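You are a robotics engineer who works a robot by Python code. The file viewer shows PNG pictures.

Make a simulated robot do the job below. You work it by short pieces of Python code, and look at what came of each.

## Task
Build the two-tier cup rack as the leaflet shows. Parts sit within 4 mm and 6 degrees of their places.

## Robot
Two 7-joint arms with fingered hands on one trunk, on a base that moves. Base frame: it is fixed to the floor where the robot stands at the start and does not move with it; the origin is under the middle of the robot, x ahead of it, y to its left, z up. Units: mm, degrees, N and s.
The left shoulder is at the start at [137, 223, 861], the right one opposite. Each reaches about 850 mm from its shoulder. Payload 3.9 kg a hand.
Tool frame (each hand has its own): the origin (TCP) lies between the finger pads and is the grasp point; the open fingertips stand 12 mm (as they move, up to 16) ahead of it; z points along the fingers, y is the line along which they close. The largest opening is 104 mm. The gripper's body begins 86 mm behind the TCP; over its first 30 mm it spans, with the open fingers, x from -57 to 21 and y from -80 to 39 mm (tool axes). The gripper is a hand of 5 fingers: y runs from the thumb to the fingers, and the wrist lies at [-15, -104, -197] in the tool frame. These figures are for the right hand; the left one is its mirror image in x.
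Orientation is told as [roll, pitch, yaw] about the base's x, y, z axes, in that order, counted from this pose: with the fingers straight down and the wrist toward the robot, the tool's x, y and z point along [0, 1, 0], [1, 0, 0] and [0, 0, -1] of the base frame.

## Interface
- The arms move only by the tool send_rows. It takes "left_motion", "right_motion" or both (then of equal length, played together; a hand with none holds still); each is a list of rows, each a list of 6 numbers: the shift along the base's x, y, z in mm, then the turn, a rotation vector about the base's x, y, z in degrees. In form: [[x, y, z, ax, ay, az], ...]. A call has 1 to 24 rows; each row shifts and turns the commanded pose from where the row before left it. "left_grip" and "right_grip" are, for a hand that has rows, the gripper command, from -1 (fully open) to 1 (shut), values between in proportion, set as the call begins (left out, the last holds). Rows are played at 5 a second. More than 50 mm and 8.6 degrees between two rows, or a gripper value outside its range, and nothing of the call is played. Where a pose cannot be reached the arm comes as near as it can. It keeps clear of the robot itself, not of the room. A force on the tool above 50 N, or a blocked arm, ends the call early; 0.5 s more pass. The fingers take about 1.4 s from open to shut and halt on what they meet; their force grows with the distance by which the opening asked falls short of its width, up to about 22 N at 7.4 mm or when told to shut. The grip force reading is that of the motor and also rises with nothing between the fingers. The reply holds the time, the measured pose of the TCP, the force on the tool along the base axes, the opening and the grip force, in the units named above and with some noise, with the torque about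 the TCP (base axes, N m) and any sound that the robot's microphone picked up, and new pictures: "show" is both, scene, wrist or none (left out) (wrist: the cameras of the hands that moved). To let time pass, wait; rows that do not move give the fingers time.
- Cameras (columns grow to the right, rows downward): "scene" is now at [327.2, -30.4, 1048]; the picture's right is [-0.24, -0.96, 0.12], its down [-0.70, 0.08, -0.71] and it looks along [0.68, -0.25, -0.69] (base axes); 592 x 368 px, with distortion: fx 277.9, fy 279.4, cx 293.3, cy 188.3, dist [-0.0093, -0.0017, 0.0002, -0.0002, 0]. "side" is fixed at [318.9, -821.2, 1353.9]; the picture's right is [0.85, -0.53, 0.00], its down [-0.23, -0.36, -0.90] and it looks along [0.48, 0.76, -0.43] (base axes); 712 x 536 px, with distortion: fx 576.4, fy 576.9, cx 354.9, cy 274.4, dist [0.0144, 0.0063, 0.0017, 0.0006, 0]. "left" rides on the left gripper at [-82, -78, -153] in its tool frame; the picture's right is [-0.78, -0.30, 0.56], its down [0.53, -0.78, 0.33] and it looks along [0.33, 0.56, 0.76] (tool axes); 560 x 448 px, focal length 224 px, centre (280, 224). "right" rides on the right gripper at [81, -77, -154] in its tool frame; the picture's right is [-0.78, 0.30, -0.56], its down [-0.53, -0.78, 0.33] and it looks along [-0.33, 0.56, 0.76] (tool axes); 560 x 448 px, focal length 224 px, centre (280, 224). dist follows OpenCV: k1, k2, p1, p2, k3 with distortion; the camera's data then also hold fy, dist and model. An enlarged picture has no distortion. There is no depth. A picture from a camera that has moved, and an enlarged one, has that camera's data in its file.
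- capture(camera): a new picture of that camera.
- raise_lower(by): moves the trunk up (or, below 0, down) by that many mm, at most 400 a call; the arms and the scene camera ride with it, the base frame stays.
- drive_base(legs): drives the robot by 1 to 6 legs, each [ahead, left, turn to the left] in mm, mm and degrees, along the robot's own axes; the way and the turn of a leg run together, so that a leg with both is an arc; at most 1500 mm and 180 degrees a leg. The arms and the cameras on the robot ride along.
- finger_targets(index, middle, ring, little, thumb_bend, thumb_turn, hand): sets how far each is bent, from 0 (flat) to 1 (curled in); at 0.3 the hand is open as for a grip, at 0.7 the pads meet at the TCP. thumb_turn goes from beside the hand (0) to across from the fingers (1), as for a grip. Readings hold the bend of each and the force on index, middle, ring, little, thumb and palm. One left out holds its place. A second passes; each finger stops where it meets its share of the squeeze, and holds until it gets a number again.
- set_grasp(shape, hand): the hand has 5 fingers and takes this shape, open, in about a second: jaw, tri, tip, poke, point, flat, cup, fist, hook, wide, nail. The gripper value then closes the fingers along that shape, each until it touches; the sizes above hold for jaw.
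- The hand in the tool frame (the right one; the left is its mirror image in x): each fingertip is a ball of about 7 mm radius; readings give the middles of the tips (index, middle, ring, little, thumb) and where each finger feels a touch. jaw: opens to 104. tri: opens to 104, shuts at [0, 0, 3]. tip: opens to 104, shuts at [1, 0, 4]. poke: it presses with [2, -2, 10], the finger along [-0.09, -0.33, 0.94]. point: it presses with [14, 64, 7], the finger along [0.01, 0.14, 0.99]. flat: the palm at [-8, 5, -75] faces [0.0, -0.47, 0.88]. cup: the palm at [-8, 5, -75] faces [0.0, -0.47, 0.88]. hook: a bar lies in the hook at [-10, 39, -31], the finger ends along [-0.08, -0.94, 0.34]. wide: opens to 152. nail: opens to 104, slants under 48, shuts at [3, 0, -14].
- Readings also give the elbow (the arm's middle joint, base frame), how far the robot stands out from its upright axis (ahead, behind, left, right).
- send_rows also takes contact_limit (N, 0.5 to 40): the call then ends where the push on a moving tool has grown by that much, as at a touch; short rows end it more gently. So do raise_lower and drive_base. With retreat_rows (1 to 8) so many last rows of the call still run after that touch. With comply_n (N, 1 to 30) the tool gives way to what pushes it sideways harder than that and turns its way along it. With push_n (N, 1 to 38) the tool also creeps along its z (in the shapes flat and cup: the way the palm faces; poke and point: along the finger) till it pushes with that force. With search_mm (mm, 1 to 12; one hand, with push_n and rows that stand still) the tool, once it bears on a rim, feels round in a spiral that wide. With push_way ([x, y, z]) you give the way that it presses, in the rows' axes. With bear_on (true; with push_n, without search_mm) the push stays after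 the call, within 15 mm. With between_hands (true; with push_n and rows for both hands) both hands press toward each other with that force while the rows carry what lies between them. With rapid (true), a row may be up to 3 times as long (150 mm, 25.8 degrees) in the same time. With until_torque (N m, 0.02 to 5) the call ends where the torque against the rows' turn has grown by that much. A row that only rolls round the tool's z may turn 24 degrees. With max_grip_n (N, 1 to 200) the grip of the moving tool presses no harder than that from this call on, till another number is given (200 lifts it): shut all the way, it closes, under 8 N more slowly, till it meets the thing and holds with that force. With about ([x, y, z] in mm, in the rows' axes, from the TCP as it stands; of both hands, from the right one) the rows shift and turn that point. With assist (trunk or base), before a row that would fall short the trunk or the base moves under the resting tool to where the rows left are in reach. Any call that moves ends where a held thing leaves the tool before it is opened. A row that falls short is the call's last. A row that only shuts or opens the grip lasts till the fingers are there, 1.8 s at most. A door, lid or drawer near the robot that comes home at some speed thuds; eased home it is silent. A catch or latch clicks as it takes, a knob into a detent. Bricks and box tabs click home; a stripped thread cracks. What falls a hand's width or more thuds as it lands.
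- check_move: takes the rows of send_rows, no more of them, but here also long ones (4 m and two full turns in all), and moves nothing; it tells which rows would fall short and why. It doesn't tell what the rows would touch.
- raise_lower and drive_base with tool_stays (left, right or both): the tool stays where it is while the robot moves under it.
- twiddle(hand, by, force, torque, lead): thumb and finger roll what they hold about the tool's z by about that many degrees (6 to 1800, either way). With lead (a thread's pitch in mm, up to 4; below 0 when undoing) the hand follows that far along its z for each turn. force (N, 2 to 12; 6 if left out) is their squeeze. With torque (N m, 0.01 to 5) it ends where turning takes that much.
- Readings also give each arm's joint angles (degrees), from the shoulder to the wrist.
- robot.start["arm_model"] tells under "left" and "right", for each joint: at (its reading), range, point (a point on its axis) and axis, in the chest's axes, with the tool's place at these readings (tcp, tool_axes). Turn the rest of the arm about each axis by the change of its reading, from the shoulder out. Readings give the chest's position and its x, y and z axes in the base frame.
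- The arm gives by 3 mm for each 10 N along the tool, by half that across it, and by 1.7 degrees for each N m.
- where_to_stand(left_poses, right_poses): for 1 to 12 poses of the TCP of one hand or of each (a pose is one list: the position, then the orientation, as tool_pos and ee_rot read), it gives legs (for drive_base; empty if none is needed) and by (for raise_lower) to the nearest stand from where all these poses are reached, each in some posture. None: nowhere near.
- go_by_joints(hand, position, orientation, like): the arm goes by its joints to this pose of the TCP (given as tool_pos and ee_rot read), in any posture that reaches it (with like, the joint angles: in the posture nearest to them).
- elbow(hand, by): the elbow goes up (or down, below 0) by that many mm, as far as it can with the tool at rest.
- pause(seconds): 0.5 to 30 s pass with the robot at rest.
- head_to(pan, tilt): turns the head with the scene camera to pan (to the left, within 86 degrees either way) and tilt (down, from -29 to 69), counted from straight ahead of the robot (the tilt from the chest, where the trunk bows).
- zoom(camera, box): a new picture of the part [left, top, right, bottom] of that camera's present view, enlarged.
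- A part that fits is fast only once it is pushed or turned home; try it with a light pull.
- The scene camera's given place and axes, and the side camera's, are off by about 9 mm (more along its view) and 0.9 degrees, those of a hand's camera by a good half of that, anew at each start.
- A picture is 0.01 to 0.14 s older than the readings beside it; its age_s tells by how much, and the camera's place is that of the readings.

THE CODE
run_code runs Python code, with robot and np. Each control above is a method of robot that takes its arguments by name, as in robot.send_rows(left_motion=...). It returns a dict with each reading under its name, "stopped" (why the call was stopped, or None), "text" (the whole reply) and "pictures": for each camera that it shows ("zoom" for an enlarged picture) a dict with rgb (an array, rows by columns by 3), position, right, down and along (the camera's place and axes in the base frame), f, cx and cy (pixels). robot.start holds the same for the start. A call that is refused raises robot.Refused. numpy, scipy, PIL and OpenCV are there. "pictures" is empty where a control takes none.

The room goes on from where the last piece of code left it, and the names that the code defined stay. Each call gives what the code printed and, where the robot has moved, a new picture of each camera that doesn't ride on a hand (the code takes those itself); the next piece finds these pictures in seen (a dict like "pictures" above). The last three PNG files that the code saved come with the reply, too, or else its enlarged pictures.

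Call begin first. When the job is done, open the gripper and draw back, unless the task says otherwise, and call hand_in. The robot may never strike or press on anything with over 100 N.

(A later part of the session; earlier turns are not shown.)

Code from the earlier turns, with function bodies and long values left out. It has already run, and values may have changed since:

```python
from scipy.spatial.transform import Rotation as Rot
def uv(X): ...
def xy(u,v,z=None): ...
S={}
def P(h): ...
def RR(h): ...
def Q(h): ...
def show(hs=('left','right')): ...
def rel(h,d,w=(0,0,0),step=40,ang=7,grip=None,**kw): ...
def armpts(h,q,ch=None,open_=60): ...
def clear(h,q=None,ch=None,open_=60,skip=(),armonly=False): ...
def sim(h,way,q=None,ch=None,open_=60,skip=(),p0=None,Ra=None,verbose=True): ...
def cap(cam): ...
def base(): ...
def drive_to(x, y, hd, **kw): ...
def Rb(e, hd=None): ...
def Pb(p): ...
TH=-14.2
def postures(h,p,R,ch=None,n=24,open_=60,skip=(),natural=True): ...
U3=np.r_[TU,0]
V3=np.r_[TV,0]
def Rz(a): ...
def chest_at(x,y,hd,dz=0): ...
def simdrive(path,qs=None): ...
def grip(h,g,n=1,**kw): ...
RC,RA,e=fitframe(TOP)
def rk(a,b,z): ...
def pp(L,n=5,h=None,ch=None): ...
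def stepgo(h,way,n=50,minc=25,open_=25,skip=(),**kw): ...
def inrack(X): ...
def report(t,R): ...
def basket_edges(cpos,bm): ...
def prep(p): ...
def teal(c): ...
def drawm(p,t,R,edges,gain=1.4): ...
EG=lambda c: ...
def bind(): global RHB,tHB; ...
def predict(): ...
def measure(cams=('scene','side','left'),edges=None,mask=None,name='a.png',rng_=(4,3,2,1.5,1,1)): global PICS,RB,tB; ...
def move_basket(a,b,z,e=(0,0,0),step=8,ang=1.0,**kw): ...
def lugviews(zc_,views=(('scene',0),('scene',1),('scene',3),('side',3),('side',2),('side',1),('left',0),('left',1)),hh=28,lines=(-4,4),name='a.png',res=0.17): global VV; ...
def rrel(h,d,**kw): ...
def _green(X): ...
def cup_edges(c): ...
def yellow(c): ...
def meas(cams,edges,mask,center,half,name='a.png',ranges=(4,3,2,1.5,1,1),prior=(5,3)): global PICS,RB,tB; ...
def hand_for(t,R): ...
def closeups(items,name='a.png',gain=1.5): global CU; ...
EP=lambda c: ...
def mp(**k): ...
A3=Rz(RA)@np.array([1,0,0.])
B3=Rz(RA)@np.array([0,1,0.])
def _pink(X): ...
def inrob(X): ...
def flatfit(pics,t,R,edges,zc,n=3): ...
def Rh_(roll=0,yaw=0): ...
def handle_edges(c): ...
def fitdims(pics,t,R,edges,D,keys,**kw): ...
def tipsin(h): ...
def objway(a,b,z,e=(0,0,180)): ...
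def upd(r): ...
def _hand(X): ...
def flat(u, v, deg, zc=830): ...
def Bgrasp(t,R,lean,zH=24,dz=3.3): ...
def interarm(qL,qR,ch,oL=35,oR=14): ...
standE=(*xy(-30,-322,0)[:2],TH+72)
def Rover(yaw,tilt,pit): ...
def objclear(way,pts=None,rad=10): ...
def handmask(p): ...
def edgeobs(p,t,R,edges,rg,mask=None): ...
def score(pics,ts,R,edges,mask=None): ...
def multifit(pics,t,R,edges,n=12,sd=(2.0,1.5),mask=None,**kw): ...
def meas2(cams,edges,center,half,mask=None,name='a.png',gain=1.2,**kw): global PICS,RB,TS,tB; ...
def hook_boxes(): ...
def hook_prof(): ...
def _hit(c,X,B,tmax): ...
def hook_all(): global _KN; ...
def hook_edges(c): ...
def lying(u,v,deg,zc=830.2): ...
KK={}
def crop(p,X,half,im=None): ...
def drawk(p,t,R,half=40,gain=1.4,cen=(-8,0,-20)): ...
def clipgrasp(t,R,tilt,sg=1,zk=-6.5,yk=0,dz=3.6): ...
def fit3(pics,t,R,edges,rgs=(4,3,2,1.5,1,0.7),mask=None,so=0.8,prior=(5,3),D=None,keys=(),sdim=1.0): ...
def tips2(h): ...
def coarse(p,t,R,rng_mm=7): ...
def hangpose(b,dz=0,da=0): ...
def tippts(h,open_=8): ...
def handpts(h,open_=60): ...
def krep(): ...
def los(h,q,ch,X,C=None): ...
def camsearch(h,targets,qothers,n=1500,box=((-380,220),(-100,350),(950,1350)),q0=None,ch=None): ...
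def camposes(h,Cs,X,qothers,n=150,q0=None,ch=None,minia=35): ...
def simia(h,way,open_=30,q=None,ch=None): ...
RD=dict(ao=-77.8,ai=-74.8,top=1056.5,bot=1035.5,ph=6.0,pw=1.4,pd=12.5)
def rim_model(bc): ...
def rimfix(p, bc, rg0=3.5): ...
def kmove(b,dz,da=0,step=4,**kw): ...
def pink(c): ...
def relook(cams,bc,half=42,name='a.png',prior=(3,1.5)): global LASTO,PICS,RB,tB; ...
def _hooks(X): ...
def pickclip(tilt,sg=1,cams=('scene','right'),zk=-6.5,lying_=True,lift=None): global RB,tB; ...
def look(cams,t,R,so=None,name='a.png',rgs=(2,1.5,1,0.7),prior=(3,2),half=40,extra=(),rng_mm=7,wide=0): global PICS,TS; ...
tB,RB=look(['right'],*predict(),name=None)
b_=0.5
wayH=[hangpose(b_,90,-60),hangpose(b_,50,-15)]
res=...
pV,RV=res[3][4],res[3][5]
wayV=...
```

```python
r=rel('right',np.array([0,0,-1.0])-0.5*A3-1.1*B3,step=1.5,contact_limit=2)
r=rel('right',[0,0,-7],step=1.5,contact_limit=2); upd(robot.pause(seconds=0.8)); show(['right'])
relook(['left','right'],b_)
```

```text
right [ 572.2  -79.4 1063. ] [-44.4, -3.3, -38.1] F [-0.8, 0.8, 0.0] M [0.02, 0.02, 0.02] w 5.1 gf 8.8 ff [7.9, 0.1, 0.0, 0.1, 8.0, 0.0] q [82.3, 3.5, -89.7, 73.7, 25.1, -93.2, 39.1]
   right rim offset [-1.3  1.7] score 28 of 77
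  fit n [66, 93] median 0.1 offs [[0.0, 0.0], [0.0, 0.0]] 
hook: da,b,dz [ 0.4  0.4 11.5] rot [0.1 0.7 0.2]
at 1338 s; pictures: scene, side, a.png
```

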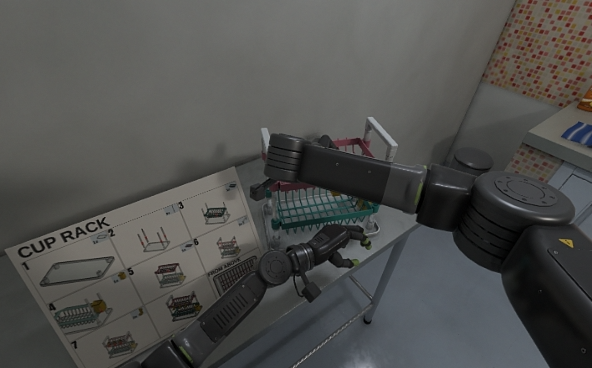

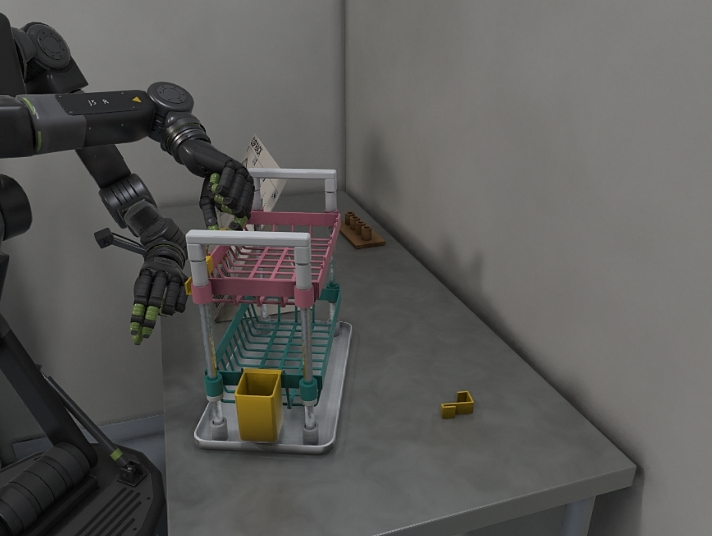

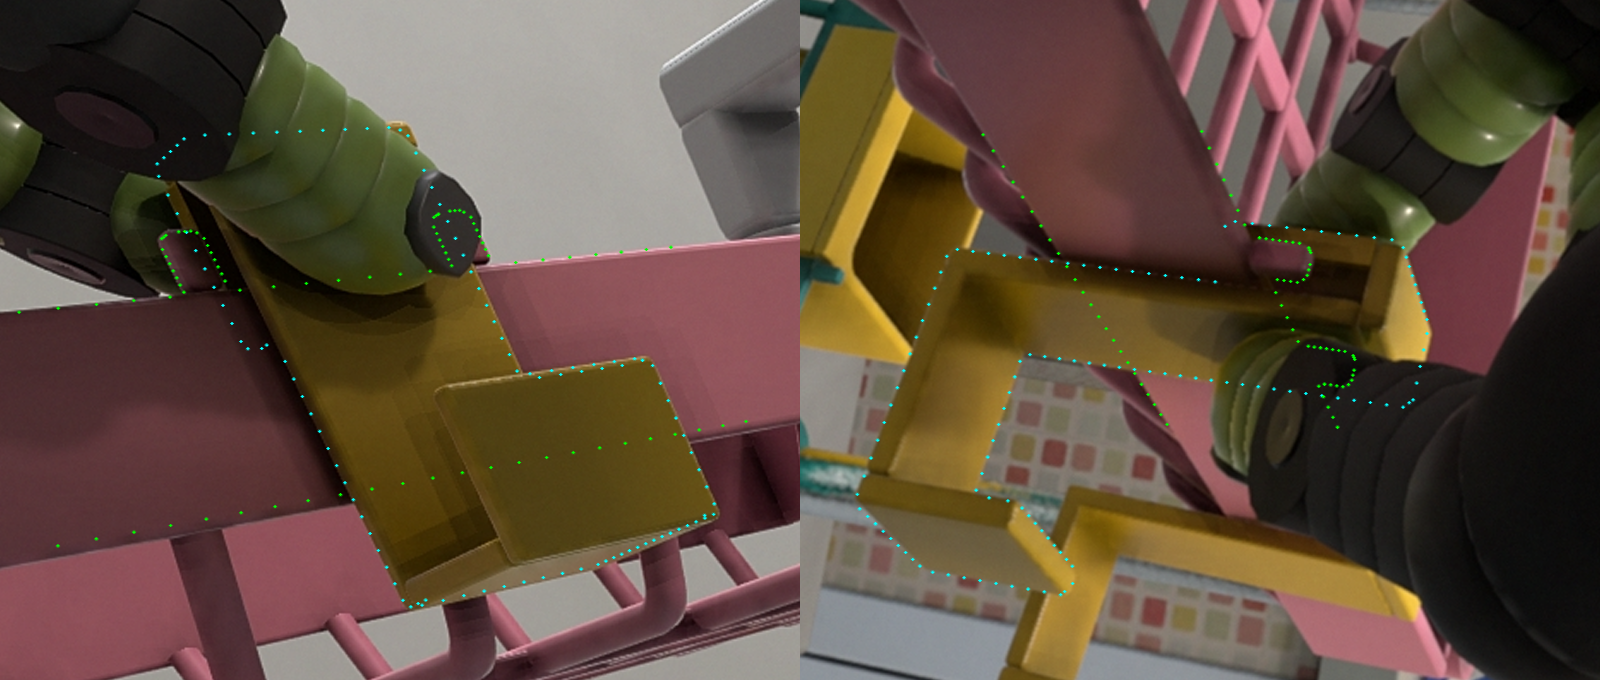

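```python
r=rel('right',[0,0,-4],step=1.5,contact_limit=2); upd(robot.pause(seconds=0.8))
relook(['left','right'],b_,name=None); e=inrack(tB)[1]-b_
if abs(e)>0.6: rel('right',-0.75*e*B3,contact_limit=2); upd(robot.pause(seconds=0.8)); relook(['left','right'],b_,name=None)
r=rel('right',[0,0,-9],step=1.2,contact_limit=1.8); upd(robot.pause(seconds=0.8)); show(['right']); print(S['right_mean force'])
relook(['left','right'],b_)
```

```text
right rim offset [-0.8  0.1] score 29 of 80
  fit n [66, 91] median 0.09 offs [[0.0, 0.0], [0.0, -0.0]] 
hook: da,b,dz [ 0.4 -0.4  7.9] rot [0.5 0.5 0.1]
   right rim offset [-0.7  0.1] score 30 of 80
  fit n [69, 93] median 0.09 offs [[0.0, -0.0], [-0.0, -0.0]] 
hook: da,b,dz [ 0.4 -0.4  7.8] rot [0.5 0.5 0.1]
STOPPED: stopped in row 8 (right hand): the force on the tool changed by as much as was asked; the commanded pose now lies on the row's line, as far along as the tool got
right [ 572.3  -80.  1051.5] [-44.4, -3.4, -38.1] F [-0.6, -0.9, 1.9] M [-0.02, 0.04, -0.04] w 5.1 gf 9.2 ff [7.8, 0.0, 0.0, 0.0, 8.2, 0.0] q [81.1, 3.3, -90.2, 73.1, 24.2, -92.4, 39.7]
[-0.61, 0.0, 1.27]
   right rim offset [-2.4  0.9] score 23 of 81
  fit n [78, 90] median 0.1 offs [[-0.0, 0.1], [0.1, 0.1]] 
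hook: da,b,dz [0.6 0.3 0.4] rot [0.1 0.4 0.4]
at 1344 s; pictures: scene, side, a.png
```

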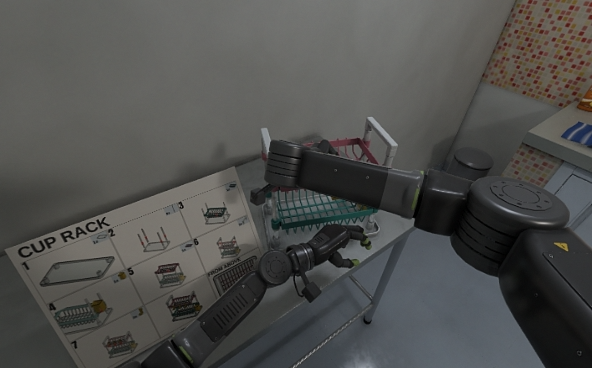

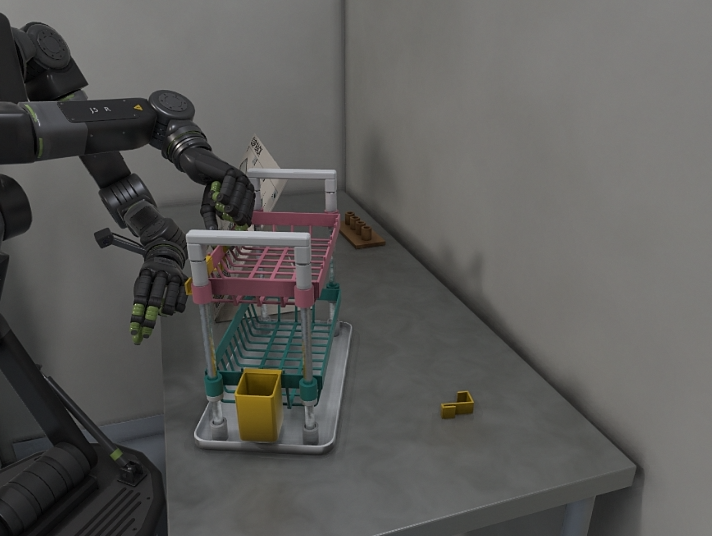

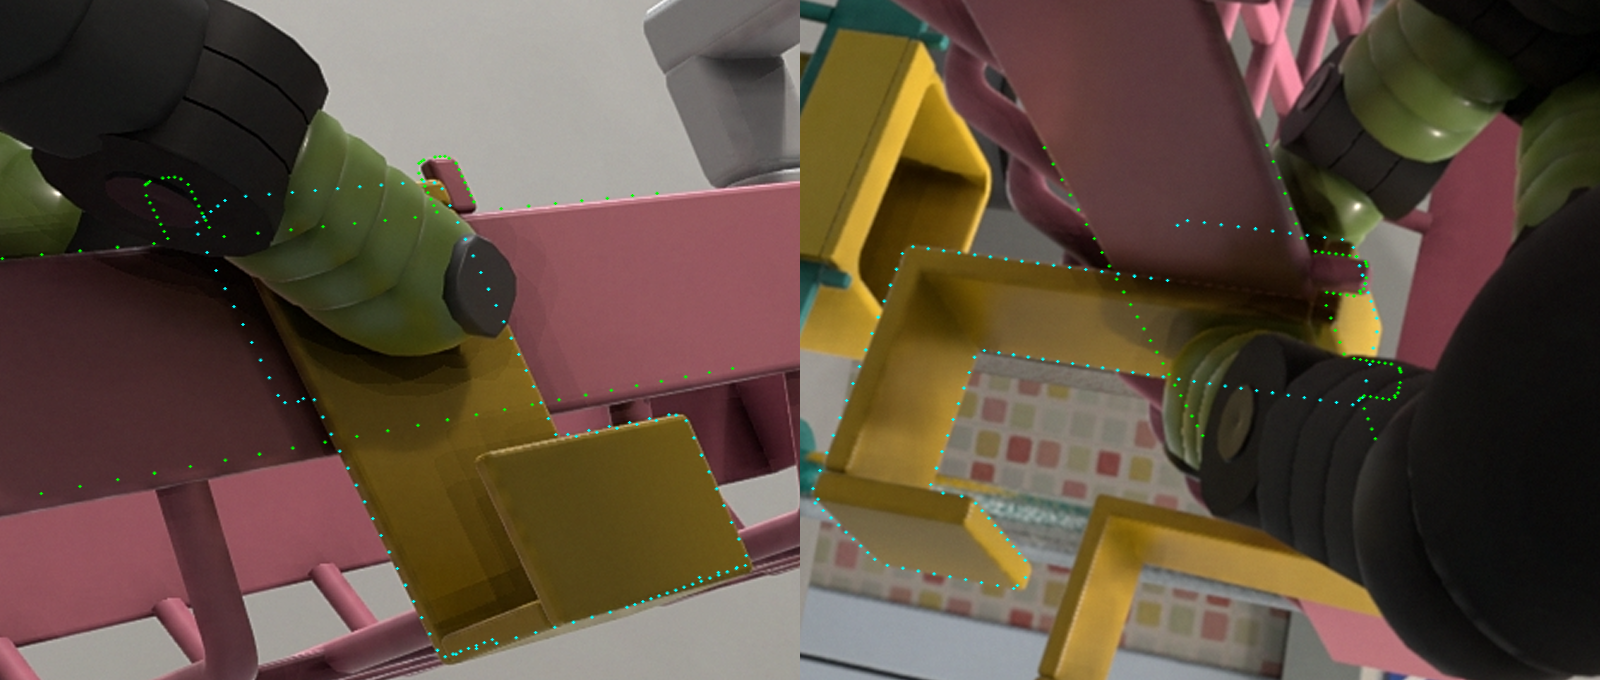

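```python
tK,RK=tB.copy(),RB.copy()
grip('right',0.6,n=5)
r=rel('right',np.array([0,0,22.])+4*B3,step=3,contact_limit=2); rel('right',np.array([0,0,25.])-5*A3,step=8)
tB,RB=tK,RK; bind()
relook(['left','right'],b_)
HK=[-74.5,0.5]
wayR=[(rk(-160,-20,1170),Rb([-25,-20,5],RA)),(Pb([460,-200,1200]),Rb([0,-30,10]))]
if simia('right',wayR,open_=20): stepgo('right',wayR,n=60,open_=20,step=25)
wayB=[(rk(-225,40,950),RV),(rk(-230,180,1090),Rb([-20,-35,-35],RA)),(Pb([460,220,1200]),Rb([5,-40,-20]))]
if simia('left',wayB): stepgo('left',wayB,n=60,open_=30,minc=30,step=25)
```

```text
right rim offset [-1.7  1.5] score 44 of 75
  fit n [104, 98] median 0.1 offs [[-0.0, 0.2], [0.1, 0.1]] 
hook: da,b,dz [ 0.3 -0.  -0.6] rot [ 0.4 -1.2  0.5]
err 0.0 interarm 106 q [ 71.  66. -57. 136.  39. -70.  62.] {'posts': 83, 'pink': 38, 'handles': 61, 'hooks': 34}
 at [  28.  358. 1167.] elbow [-334.  289. 1236.] q [ 82.  30. -74. 114.  28. -91.  48.] {}
 at [-105.  315. 1198.] elbow [-536.  275. 1230.] q [ 71.  65. -56. 137.  38. -71.  62.] {}
err 0.001 interarm 224 q [ 26.  33.   0. 138.  35. -77.  14.] {'table': 76, 'leaflet': 75, 'green': 68, 'pink': 81, 'handles': 99, 'hooks': 55}
 at [ -9. 439. 950.] elbow [-27. 945. 976.] q [ 16.  21. -37.  99.  76. -24. -27.] {'table': (85, 4), 'leaflet': (82, 9), 'hooks': (79, 26)}
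 at [  39.  572. 1090.] elbow [-54. 984. 969.] q [  7.  22. -11. 140.  31. -63.  19.] {'table': (84, 4)}
 at [ 171.  632. 1201.] elbow [  54.  984. 1039.] q [ 26.  35.  -1. 138.  36. -76.  15.] {'leaflet': (76, 4)}
at 1364 s; pictures: scene, side, a.png
```

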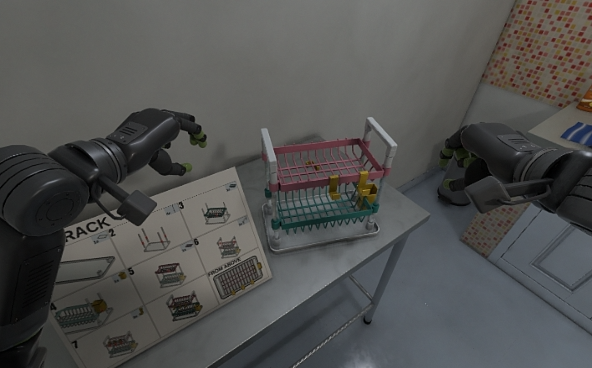

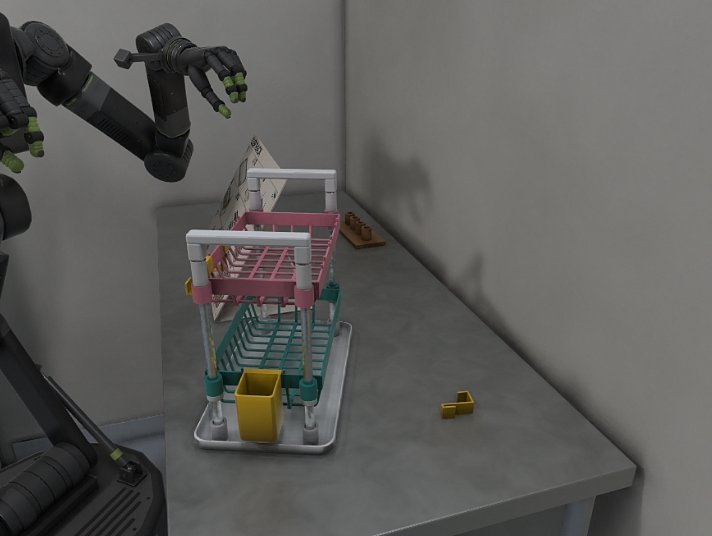

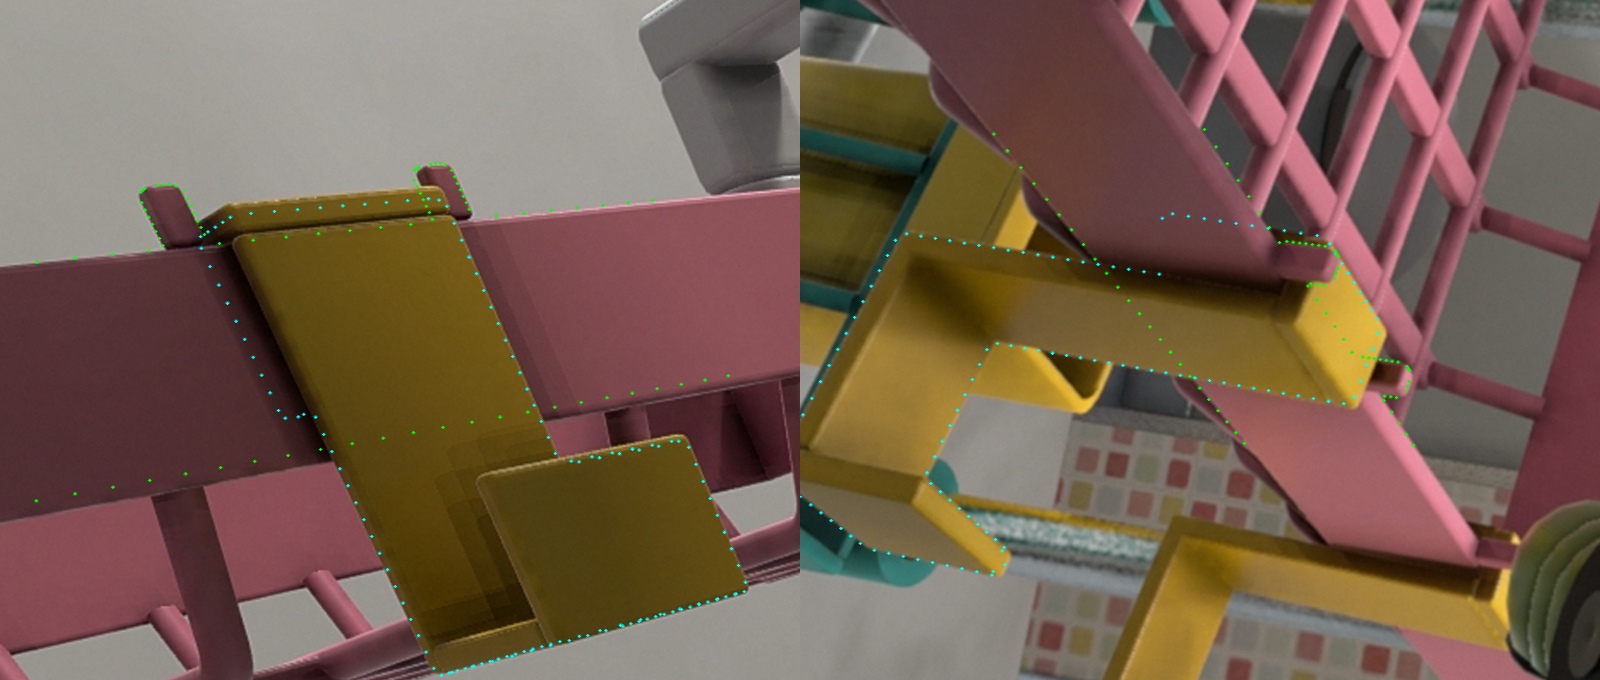

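```python
chE=chest_at(*standE)
pg,Rg=clipgrasp(*KK[3],45,sg=-1)
L=postures('right',pg,Rg,chE,n=14,open_=25,skip=('table',),natural=False); pp(L,4,'right',chE)
if L: print({k:v for k,v in clear('right',L[0][0],chE,25).items() if v[0]<90})
def standing(u,v,deg,zc=820.6+45):   # deg: table heading of x_K
    return xy(u,v,zc),Rz(TH+deg)
tS,RS=standing(330,110,259.5)
for tl in (45,105):
    p_,R_=clipgrasp(tS,RS,tl,sg=-1); L=postures('right',p_,R_,chE,n=10,open_=25); print(tl); pp(L,3,'right',chE)
    if L: print({k:v for k,v in clear('right',L[0][0],chE,25).items() if v[0]<90})
p_,R_=clipgrasp(rk(-76.3,75.6,1056.5),Rz(RA),105,sg=-1)
for (u,v,hd_) in [(-310,150,55),(-310,250,55),(-310,300,40),(-310,350,55),(-310,200,35)]:
    g=(*xy(u,v,0)[:2],TH+hd_); ch=chest_at(*g); L=postures('right',p_,R_,ch,n=10,open_=8,skip=('pink',)); print(u,v,hd_); pp(L,2,'right',ch)
    if L: print('    ',{k:v for k,v in clear('right',L[0][0],ch,8).items() if v[0]<70},'los',los('right',L[0][0],ch,rk(-78,75,1050)))
```

```text
[  67.   21. -107.   66.   18.  -71.   57.] margin 40 clear 14 posts ('elbow', [367.0, -142.0, 1143.0])
   [ 31.   7. -30.  66. -31. -66.  13.] margin 30 clear 14 posts ('elbow', [268.0, -219.0, 997.0])
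   [ 26.  -8.  -5.  66. -48. -56.  -2.] margin 15 clear 14 posts ('elbow', [188.0, -216.0, 986.0])
   [  30.    6.  -29.   67.  148.   66. -169.] margin 3 clear 14 posts ('elbow', [263.0, -220.0, 996.0])
{'table': (0, 23), 'posts': (14, 10), 'green': (21, 10), 'pink': (43, 9), 'handles': (56, 9)}
45
   [ 22.  27. -10.  72.  77. -59.  -5.] margin 50 clear 54 wall ('elbow', [361.0, -306.0, 1004.0])
   [ 30.  -5.  39.  72.  34. -88. -26.] margin 18 clear 53 wall ('elbow', [224.0, -209.0, 993.0])
   [ 28.  40. -36.  72.  97. -43.  -4.] margin 63 clear 53 wall ('elbow', [419.0, -314.0, 1051.0])
{'table': (30, 27), 'wall': (54, 9)}
105
   [ 26.  22. -32.  94.   5. -75.  20.] margin 40 clear 70 posts ('elbow', [338.0, -277.0, 1000.0])
   [ 18.   2.  -9.  94.  -8. -74.  -4.] margin 25 clear 70 posts ('elbow', [230.0, -271.0, 964.0])
   [ 60.  40. -87.  94.  25. -65.  58.] margin 50 clear 59 wall ('elbow', [441.0, -225.0, 1140.0])
{'table': (29, 23), 'posts': (70, 10), 'pink': (84, 10), 'handles': (84, 10)}
-310 150 55
   [ 84.  57. -86.  92. 119. -65. -80.] margin 45 clear 52 handles ('elbow', [204.0, 38.0, 1251.0])
   [ 120.   48. -139.   92.  -26.   47.   78.] margin 8 clear 52 handles ('elbow', [186.0, 66.0, 1370.0])
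     {'posts': (45, 22), 'pink': (-13, 27), 'handles': (27, 22), 'hooks': (47, 19)} los 15
-310 250 55
   [ 75.  74. -76. 107. 119. -67. -82.] margin 37 clear 52 handles ('elbow', [191.0, 39.0, 1247.0])
   [ 89.  75. -93. 107. 122. -63. -84.] margin 37 clear 52 handles ('elbow', [192.0, 40.0, 1267.0])
     {'posts': (45, 22), 'pink': (-13, 27), 'handles': (27, 22), 'hooks': (47, 19)} los 16
-310 300 40
   [ 67.  57. -63. 100. 113. -79. -84.] margin 36 clear 38 handles ('elbow', [149.0, 51.0, 1202.0])
   [123. -20. 141. 100.  76.  89.  -3.] margin 3 clear 52 handles ('elbow', [-19.0, 387.0, 1425.0])
     {'posts': (45, 22), 'pink': (-13, 27), 'handles': (27, 22), 'hooks': (47, 19)} los 15
-310 350 55
   [ -5.  71.  14. 117. 111. -86. -82.] margin 27 clear 11 handles ('elbow', [139.0, 61.0, 1167.0])
   [  3.  60.  16. 117. 104. -98. -78.] margin 17 clear -31 handles ('elbow', [126.0, 89.0, 1110.0])
     {'posts': (43, 5), 'pink': (-13, 27), 'handles': (11, 5), 'hooks': (47, 19)} los 20
-310 200 35
   [ 84.  35. -85.  80. 120. -72. -88.] margin 43 clear 52 handles ('elbow', [150.0, 46.0, 1243.0])
   [ 76.  33. -71.  80. 110. -79. -85.] margin 36 clear 42 handles ('elbow', [145.0, 51.0, 1207.0])
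     {'posts': (45, 22), 'pink': (-13, 27), 'handles': (27, 22), 'hooks': (47, 19)} los 13
at 1364 s; pictures: none, as the robot has not moved
```

```python
b=base(); w1=(*xy(-465,740,0)[:2],b[2]); w2=(*xy(-465,-80,0)[:2],b[2]); w3=(w2[0],w2[1],standE[2]); w4=(*xy(-455,-325,0)[:2],standE[2])
if simdrive([w1,w2])>50:
    upd(robot.head_to(pan=0,tilt=40)); drive_to(*w1); drive_to(*w2)
    wr=[(Pb([460,-240,1100]),Rb([-5,-40,15]))]
    if simia('right',wr): stepgo('right',wr,n=100,open_=20)
    for k in range(3):
        if inrob(S['right_elbow'])[2]<1010: break
        upd(robot.elbow(hand='right',by=-min(100,inrob(S['right_elbow'])[2]-985))); print(inrob(S['right_elbow']),Q('right').round(0))
    print(simdrive([w3,w4,standE]))
```

```text
drive clearance {('left', 'table'): (144, 4), ('left', 'leaflet'): (76, 4), ('left', 'posts'): (82, 4), ('left', 'green'): (118, 4), ('left', 'pink'): (79, 4), ('left', 'handles'): (57, 27), ('left', 'hooks'): (70, 4)}
base [102.7 442.7 -54.7] uv [-471.4   740.69] out [499.0, 308.0, 485.0, 586.0]
base [ -65.  -358.1  -54. ] uv [-437.53  -76.78] out [500.0, 308.0, 488.0, 583.0]
err 0.0 interarm 273 q [ 46.  76. -62. 136.  -4. -47.  80.] {}
 at [-236. -555. 1102.] elbow [-717. -546. 1209.] q [ 44.  76. -61. 137.  -4. -48.  79.] {}
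[  59.65 -505.01 1109.1 ] [ 11.  61. -19. 137.   9. -49.  51.]
[  53.33 -417.6  1009.4 ] [  4.  37.  -2. 137.  21. -56.  19.]
drive clearance {('left', 'posts'): (67, 4), ('left', 'green'): (113, 4), ('left', 'pink'): (74, 4), ('left', 'handles'): (62, 4), ('left', 'hooks'): (97, 4), ('right', 'wall'): (119, 4), ('right', 'posts'): (70, 23), ('right', 'pink'): (88, 23), ('right', 'handles'): (56, 23), ('right', 'hooks'): (103, 23)}
56
at 1377 s; pictures: scene, side
```

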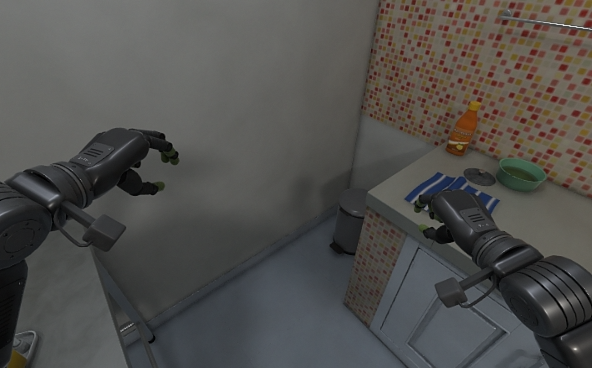

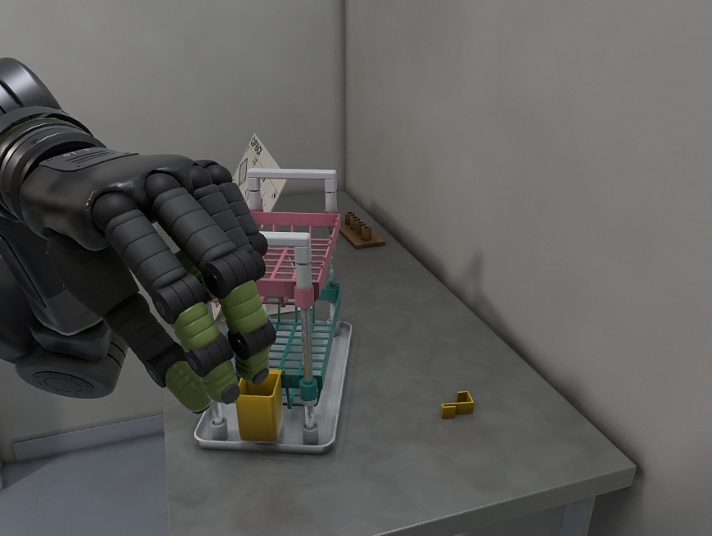

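```python
b=base(); w2=(*xy(-480,-160,0)[:2],b[2]); w3=(w2[0],w2[1],standE[2]); w4=(*xy(-455,-325,0)[:2],standE[2])
if simdrive([w2,w3,w4,standE])>50:
    drive_to(*w2); drive_to(*w4); 
    if simdrive([standE])>40: drive_to(*standE)
    upd(robot.head_to(pan=-18,tilt=48)); grip('right',0.5,n=3,max_grip_n=6)
    pg0,Rg0=clipgrasp(*KK[3],0,sg=-1)
    wr=[(xy(380,120,1020),Rb([0,-15,10])),(pg0-50*Rg0[:,2],Rg0)]
    if simia('right',wr,open_=25): stepgo('right',wr,n=60,open_=25,step=25,minc=25)
    HOLD='right'; tB,RB=look(['scene','right'],*KK[3],extra=[cap('right')['rgb']]); print(uv(tB),uv(KK[3][0]),(Rz(-TH)@RB).round(2)[:,2])
```

```text
drive clearance {('left', 'posts'): (67, 4), ('left', 'green'): (113, 4), ('left', 'pink'): (74, 4), ('left', 'handles'): (62, 4), ('left', 'hooks'): (102, 4), ('right', 'wall'): (119, 4), ('right', 'posts'): (84, 23), ('right', 'pink'): (109, 23), ('right', 'handles'): (70, 23)}
base [-125.1 -435.4  -53.7] uv [-476.84 -166.46] out [500.0, 308.0, 486.0, 495.0]
base [-155.1 -588.5   54.6] uv [-468.36 -322.24] out [499.0, 308.0, 486.0, 495.0]
drive clearance {('right', 'wall'): (113, 4), ('right', 'posts'): (92, 23), ('right', 'pink'): (116, 23), ('right', 'handles'): (78, 23)}
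base [ 276.1 -689.5   57.8] uv [ -25.56 -314.38] out [500.0, 308.0, 486.0, 495.0]
err 0.001 interarm 296 q [ 34.  25. -24.  79.  28. -66.  10.] {'table': 50, 'wall': 96, 'posts': 89, 'pink': 82, 'handles': 87}
 at [ 379.  121. 1020.] elbow [ 406. -298. 1031.] q [ 27.  34. -16. 109.  30. -72.  16.] {}
 at [388. 162. 884.] elbow [ 370. -237. 1030.] q [ 34.  24. -24.  79.  28. -67.  11.] {'table': (52, 23), 'posts': (87, 10), 'pink': (79, 10), 'handles': (84, 10)}
  score 138 moved [-1.4 -0.6 -1.5] [-0.5 -0.3  0.1]
[381.18 161.07 828.64] [382.36 161.96 830.15] [-0.98  0.19  0.01]
at 1397 s; pictures: scene, side, a.png
```

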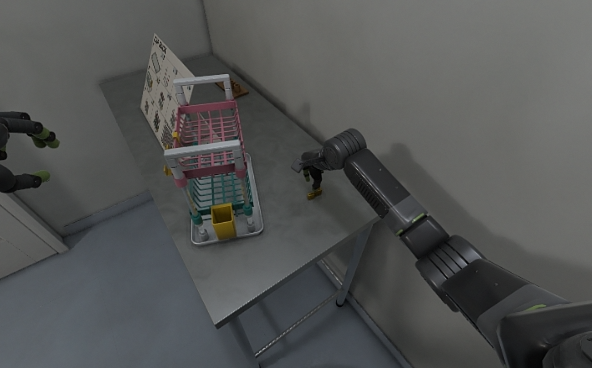

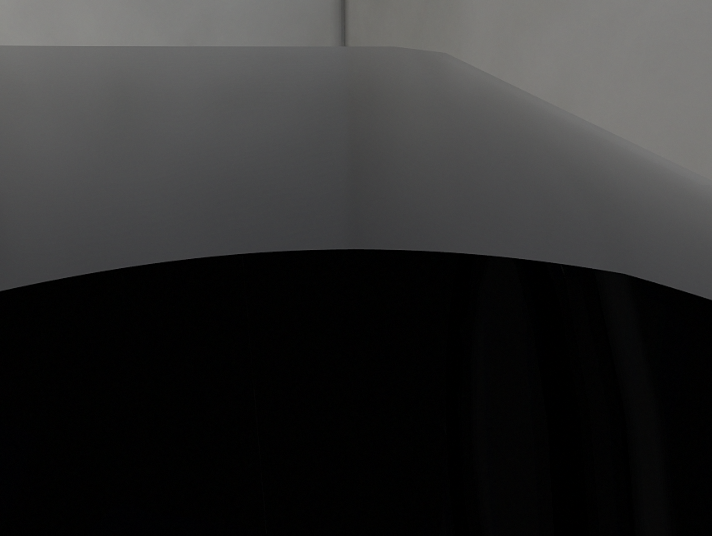

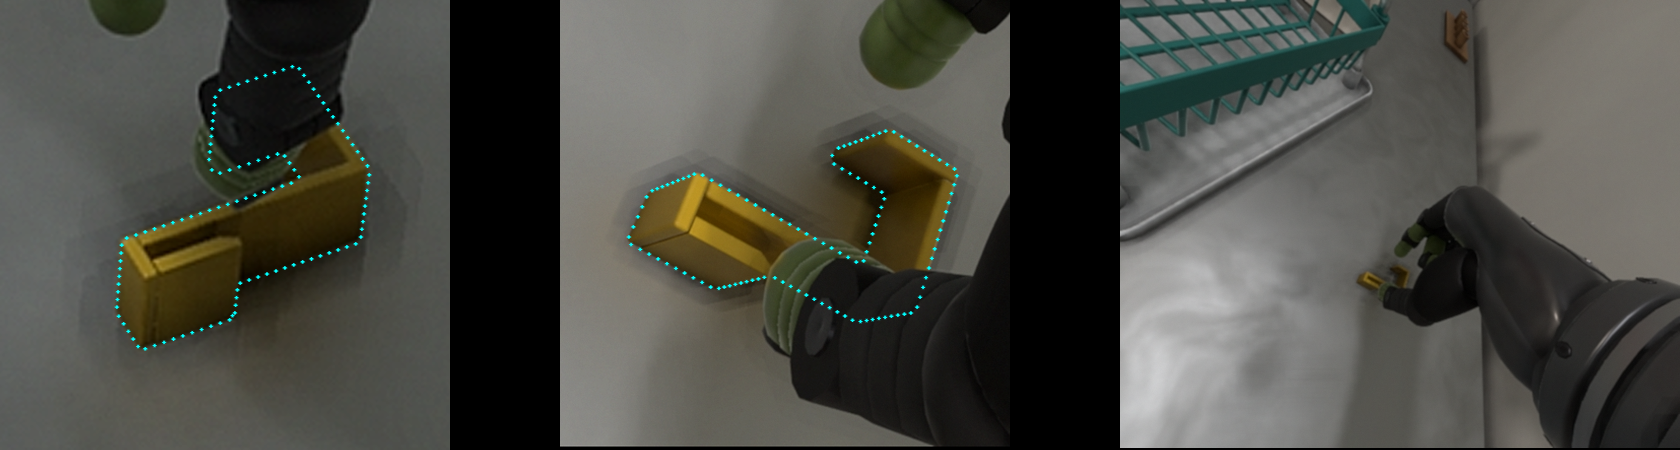

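```python
pickclip(0,sg=-1)
if S['right_finger_force']>2:
    rel('right',[0,0,7],step=2); rel('right',38*U3-42*V3,w=[0,0,10],step=10,ang=3)
    r=rel('right',[0,0,-10],step=1.2,contact_limit=1.8); upd(robot.pause(seconds=0.6)); show(['right'])
    t,R=predict(); print(uv(t),(Rz(-TH)@R).round(2)[:,2])
```

```text
score 111 moved [-0.9 -1.3  1.9] [ 0.3  0.2 -0.3]
  score 79 moved [0.4 0.4 0.5] [ 0.1 -0.1 -0.4]
  residual [ 0.2  0.1 -0.4] [[-19.2, -1.2, -7.7], [21.6, 0.4, -5.8]]
right [ 792.4 -332.3  834.4] [0.4, -0.1, 64.6] F [0.1, -0.1, 0.1] M [0.0, 0.01, 0.01] w 6.3 gf 8.8 ff [8.3, 0.0, 0.0, 0.0, 8.3, 0.0] q [31.1, 23.0, -24.7, 74.3, 25.7, -59.2, 10.1]
  score 72 moved [-0.7 -0.3  0.3] [-0.1  3.4  0.4]
[[-9.7, -1.4, -5.6], [9.8, 0.2, -5.5]]
STOPPED: stopped in row 9 (right hand): the force on the tool changed by as much as was asked; the commanded pose now lies on the row's line, as far along as the tool got
right [ 819.2 -383.4  833.3] [0.0, -0.3, 74.5] F [-0.4, 0.4, -0.1] M [0.0, 0.0, -0.02] w 5.8 gf 8.9 ff [8.7, 0.0, 0.0, 0.0, 8.6, 0.0] q [27.4, 31.7, -22.9, 77.2, 41.0, -56.7, -5.7]
[418.8  115.43 830.28] [-1.   -0.04 -0.  ]
at 1415 s; pictures: scene, side, a.png
```

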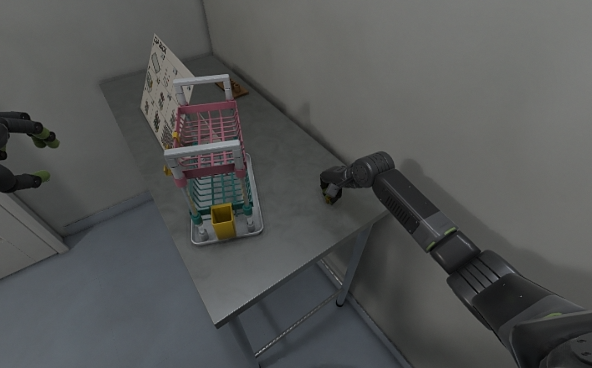

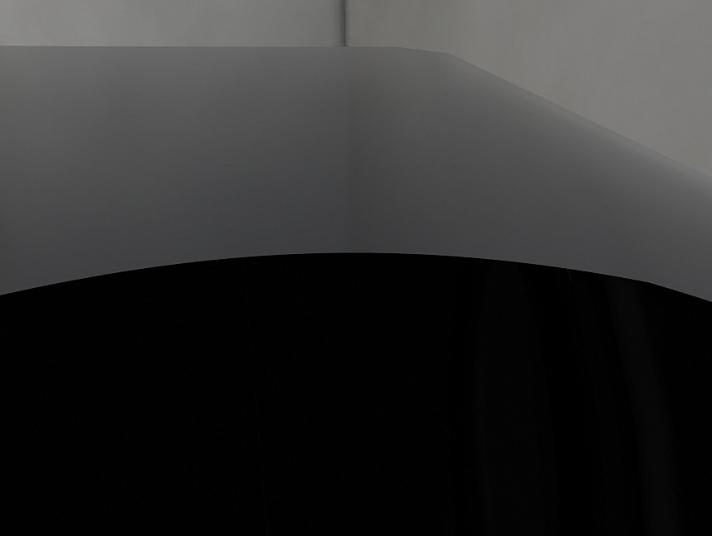

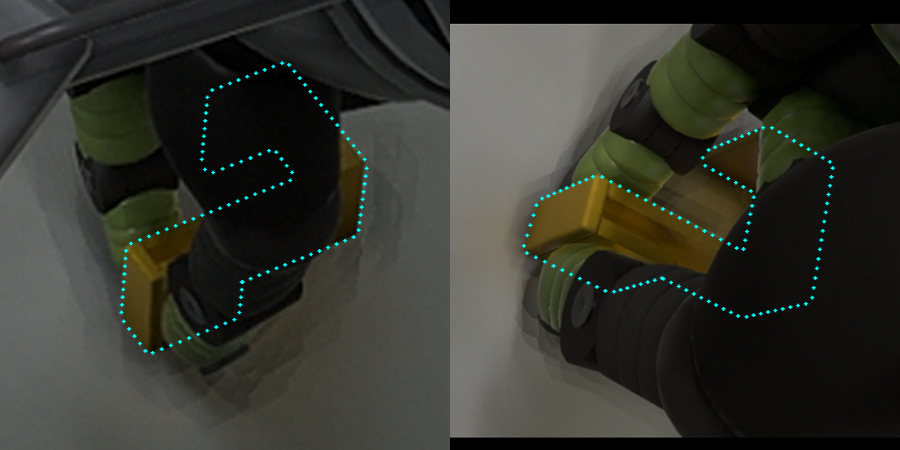

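```python
grip('right',0.5,n=5); rel('right',[0,0,30],step=5)
t3,R3=lying(418.8,115.4,181)
pg1,Rg1=clipgrasp(t3,R3,45,sg=-1)
wr=[(pg1-30*Rg1[:,2]+[0,0,10],Rg1)]
q,e,w=sim('right',wr+[(pg1,Rg1)],open_=25,skip=('table',)); A,r_=armpts('right',q,None,25); print('height over table',(A[10:,2]-r_[10:]-821).round(0))
stepgo('right',wr,n=40,open_=25,minc=20,step=15,ang=5)
tB,RB=look(['scene','right'],t3,R3,wide=4,extra=[cap('right')['rgb']]); print(uv(tB),(Rz(-TH)@RB).round(2))
```

```text
sim right err 0.0 q [ 25.  26. -41.  84. -15. -62.  12.] {'wall': (99, 17), 'posts': (100, 10), 'green': (105, 10), 'pink': (118, 9), 'handles': (114, 9)}
height over table [33. 75. 86. 69. 54. 72. 40. 74. 53. 25. 40. 55. 72.  1. 43. 60. 73.  3. 21. 45.]
 at [400. 114. 864.] elbow [ 361. -285. 1004.] q [ 25.  26. -40.  92. -15. -69.   9.] {'table': (34, 23)}
  score 114 moved [0.4 0.2 0.7] [ 0.  -1.6  0.1]
[419.15 115.74 830.91] [[-0.01 -0.   -1.  ]
 [-1.    0.    0.01]
 [ 0.    1.   -0.  ]]
at 1423 s; pictures: scene, side, a.png
```

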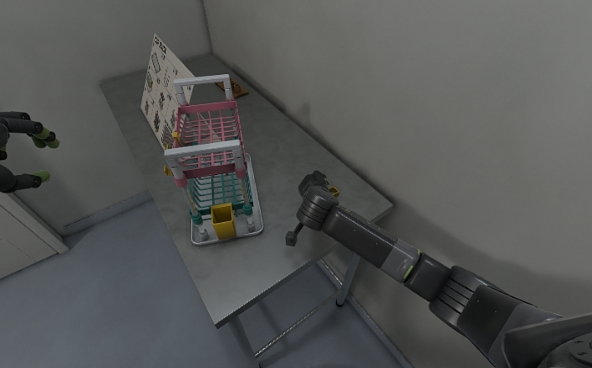

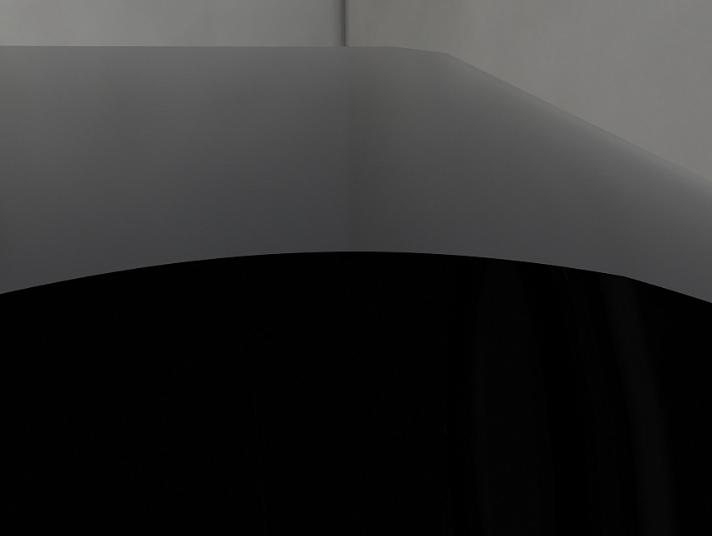

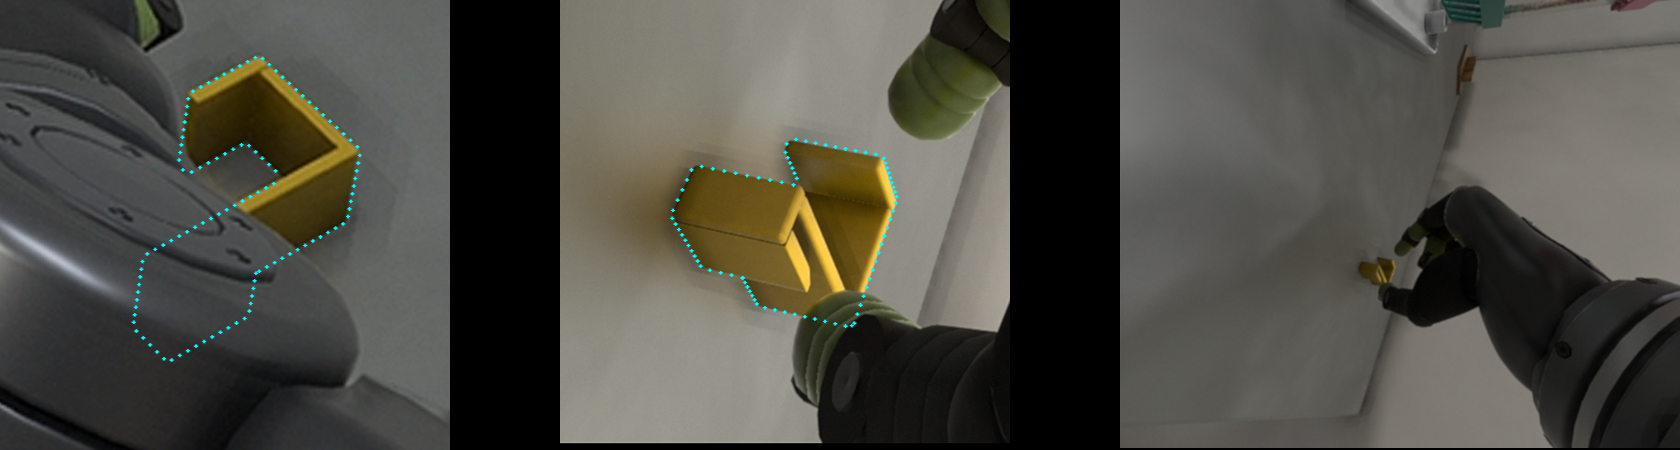

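```python
pickclip(45,sg=-1); print(uv(tB))
rel('right',np.array([0,0,25.]),step=4); upd(robot.pause(seconds=0.6))
tB,RB=look(['scene','right'],*predict(),wide=3,name='b.png'); bind(); print(tips2('right').tolist()); show(['right'])
```

```text
score 105 moved [-0.2 -1.  -1.2] [-0.5  0.4  0.1]
  score 68 moved [-0.2  0.2 -0.4] [ 0.  -0.2 -0.1]
  residual [-1.7 -0.2  0.6] [[-20.8, 0.7, -7.6], [20.1, 1.2, -7.4]]
  score 79 moved [-0.1  0.7  0.7] [ 0.1  0.  -0.1]
  residual [-1.6  0.9  1.6] [[-19.7, -1.0, -7.8], [21.2, -0.5, -7.6]]
right [ 816.9 -384.1  833.9] [-44.6, 0.1, 75.2] F [0.1, 1.0, -0.2] M [-0.03, -0.03, 0.03] w 4.0 gf 8.7 ff [8.8, 0.0, 0.0, 0.0, 8.8, 0.0] q [24.7, 25.8, -39.6, 85.0, -16.1, -63.9, 11.9]
  score 68 moved [-0.2 -2.5  0.5] [0.7 2.1 1.3]
[[-10.1, 0.6, -7.0], [9.4, 0.7, -6.6]]
[419.17 113.05 830.47]
  score 59 moved [-0.4 -0.3  0.6] [-0.8  0.2  1. ]
[[-10.4, 0.3, -7.4], [9.1, 0.0, -6.9]]
right [ 817.  -383.9  858.6] [-44.6, 0.1, 75.2] F [-0.2, 0.5, -0.4] M [0.01, 0.02, -0.04] w 4.0 gf 8.7 ff [8.7, 0.0, 0.0, 0.0, 8.8, 0.1] q [25.4, 26.7, -38.7, 88.9, -14.0, -67.3, 9.5]
at 1439 s; pictures: scene, side, a.png, b.png
```

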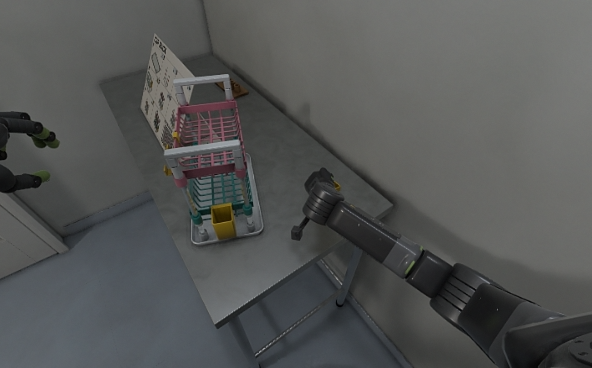

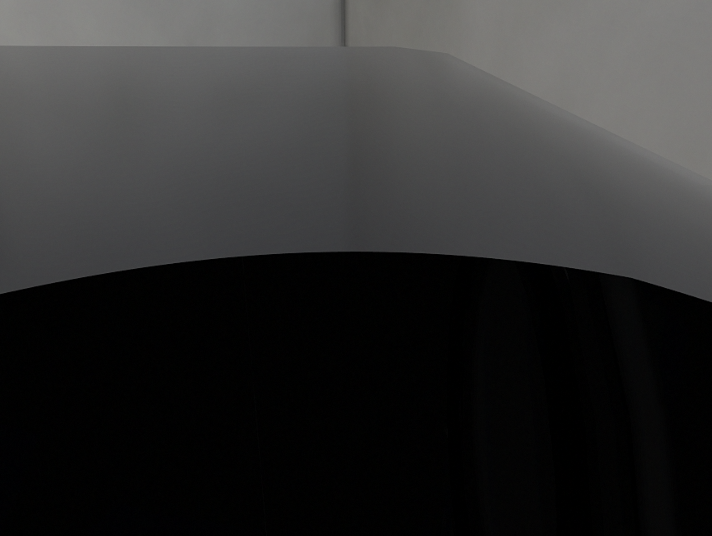

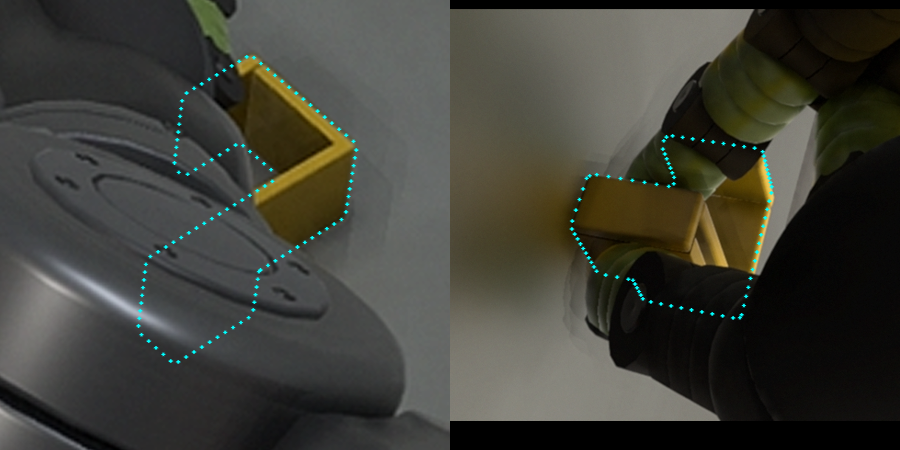

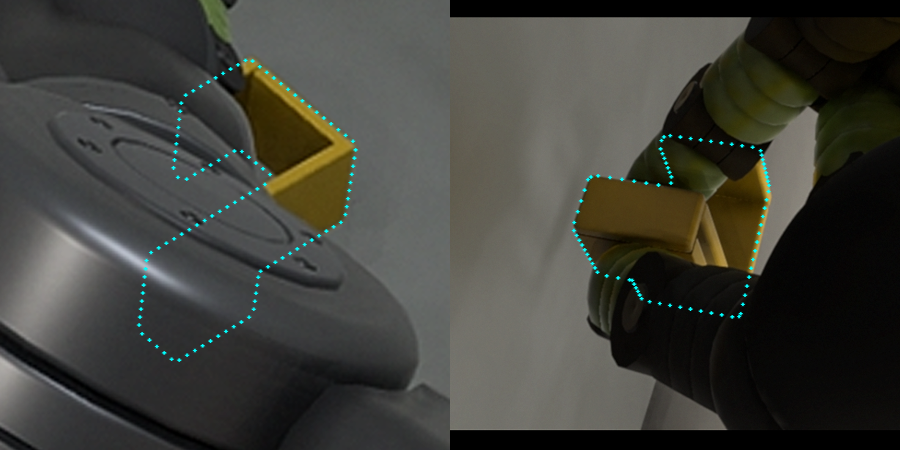

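```python
tS,RS=standing(335,110,262)
pS,RSh=hand_for(tS+[0,0,20],RS)
wr=[(P('right')+[0,0,45],RR('right')),(pS+[0,0,15],RSh),(pS,RSh)]
sim('right',wr,open_=8); stepgo('right',wr,n=40,open_=8,minc=20,step=15,ang=5)
tB,RB=look(['scene','right'],*predict(),wide=3); bind(); print(uv(tB),Rot.from_matrix(RS.T@RB).as_rotvec(degrees=True),tips2('right').tolist())
```

```text
sim right err 0.0 q [ 22.  22.  -2.  74.  68. -68.  -2.] {'table': (49, 23), 'wall': (46, 9), 'posts': (104, 10), 'green': (109, 10), 'pink': (108, 10), 'handles': (107, 10)}
 at [424. 115. 903.] elbow [ 378. -279. 1017.] q [ 28.  29. -38.  95. -10. -73.   6.] {'table': (74, 23)}
 at [339. 115. 893.] elbow [ 353. -287.  998.] q [ 23.  23.  -3.  76.  68. -69.   1.] {'table': (66, 23), 'wall': (47, 9)}
 at [337. 109. 881.] elbow [ 351. -294.  993.] q [ 21.  23.  -2.  76.  68. -68.  -1.] {'table': (52, 23), 'wall': (48, 9)}
  score 81 moved [-0.2  2.  -0.6] [ 0.8 -2.8 -1.4]
[333.54 109.92 885.15] [ 0.65 -2.71 -1.69] [[-8.9, 0.9, -6.4], [10.1, 1.0, -6.1]]
at 1448 s; pictures: scene, side, a.png
```

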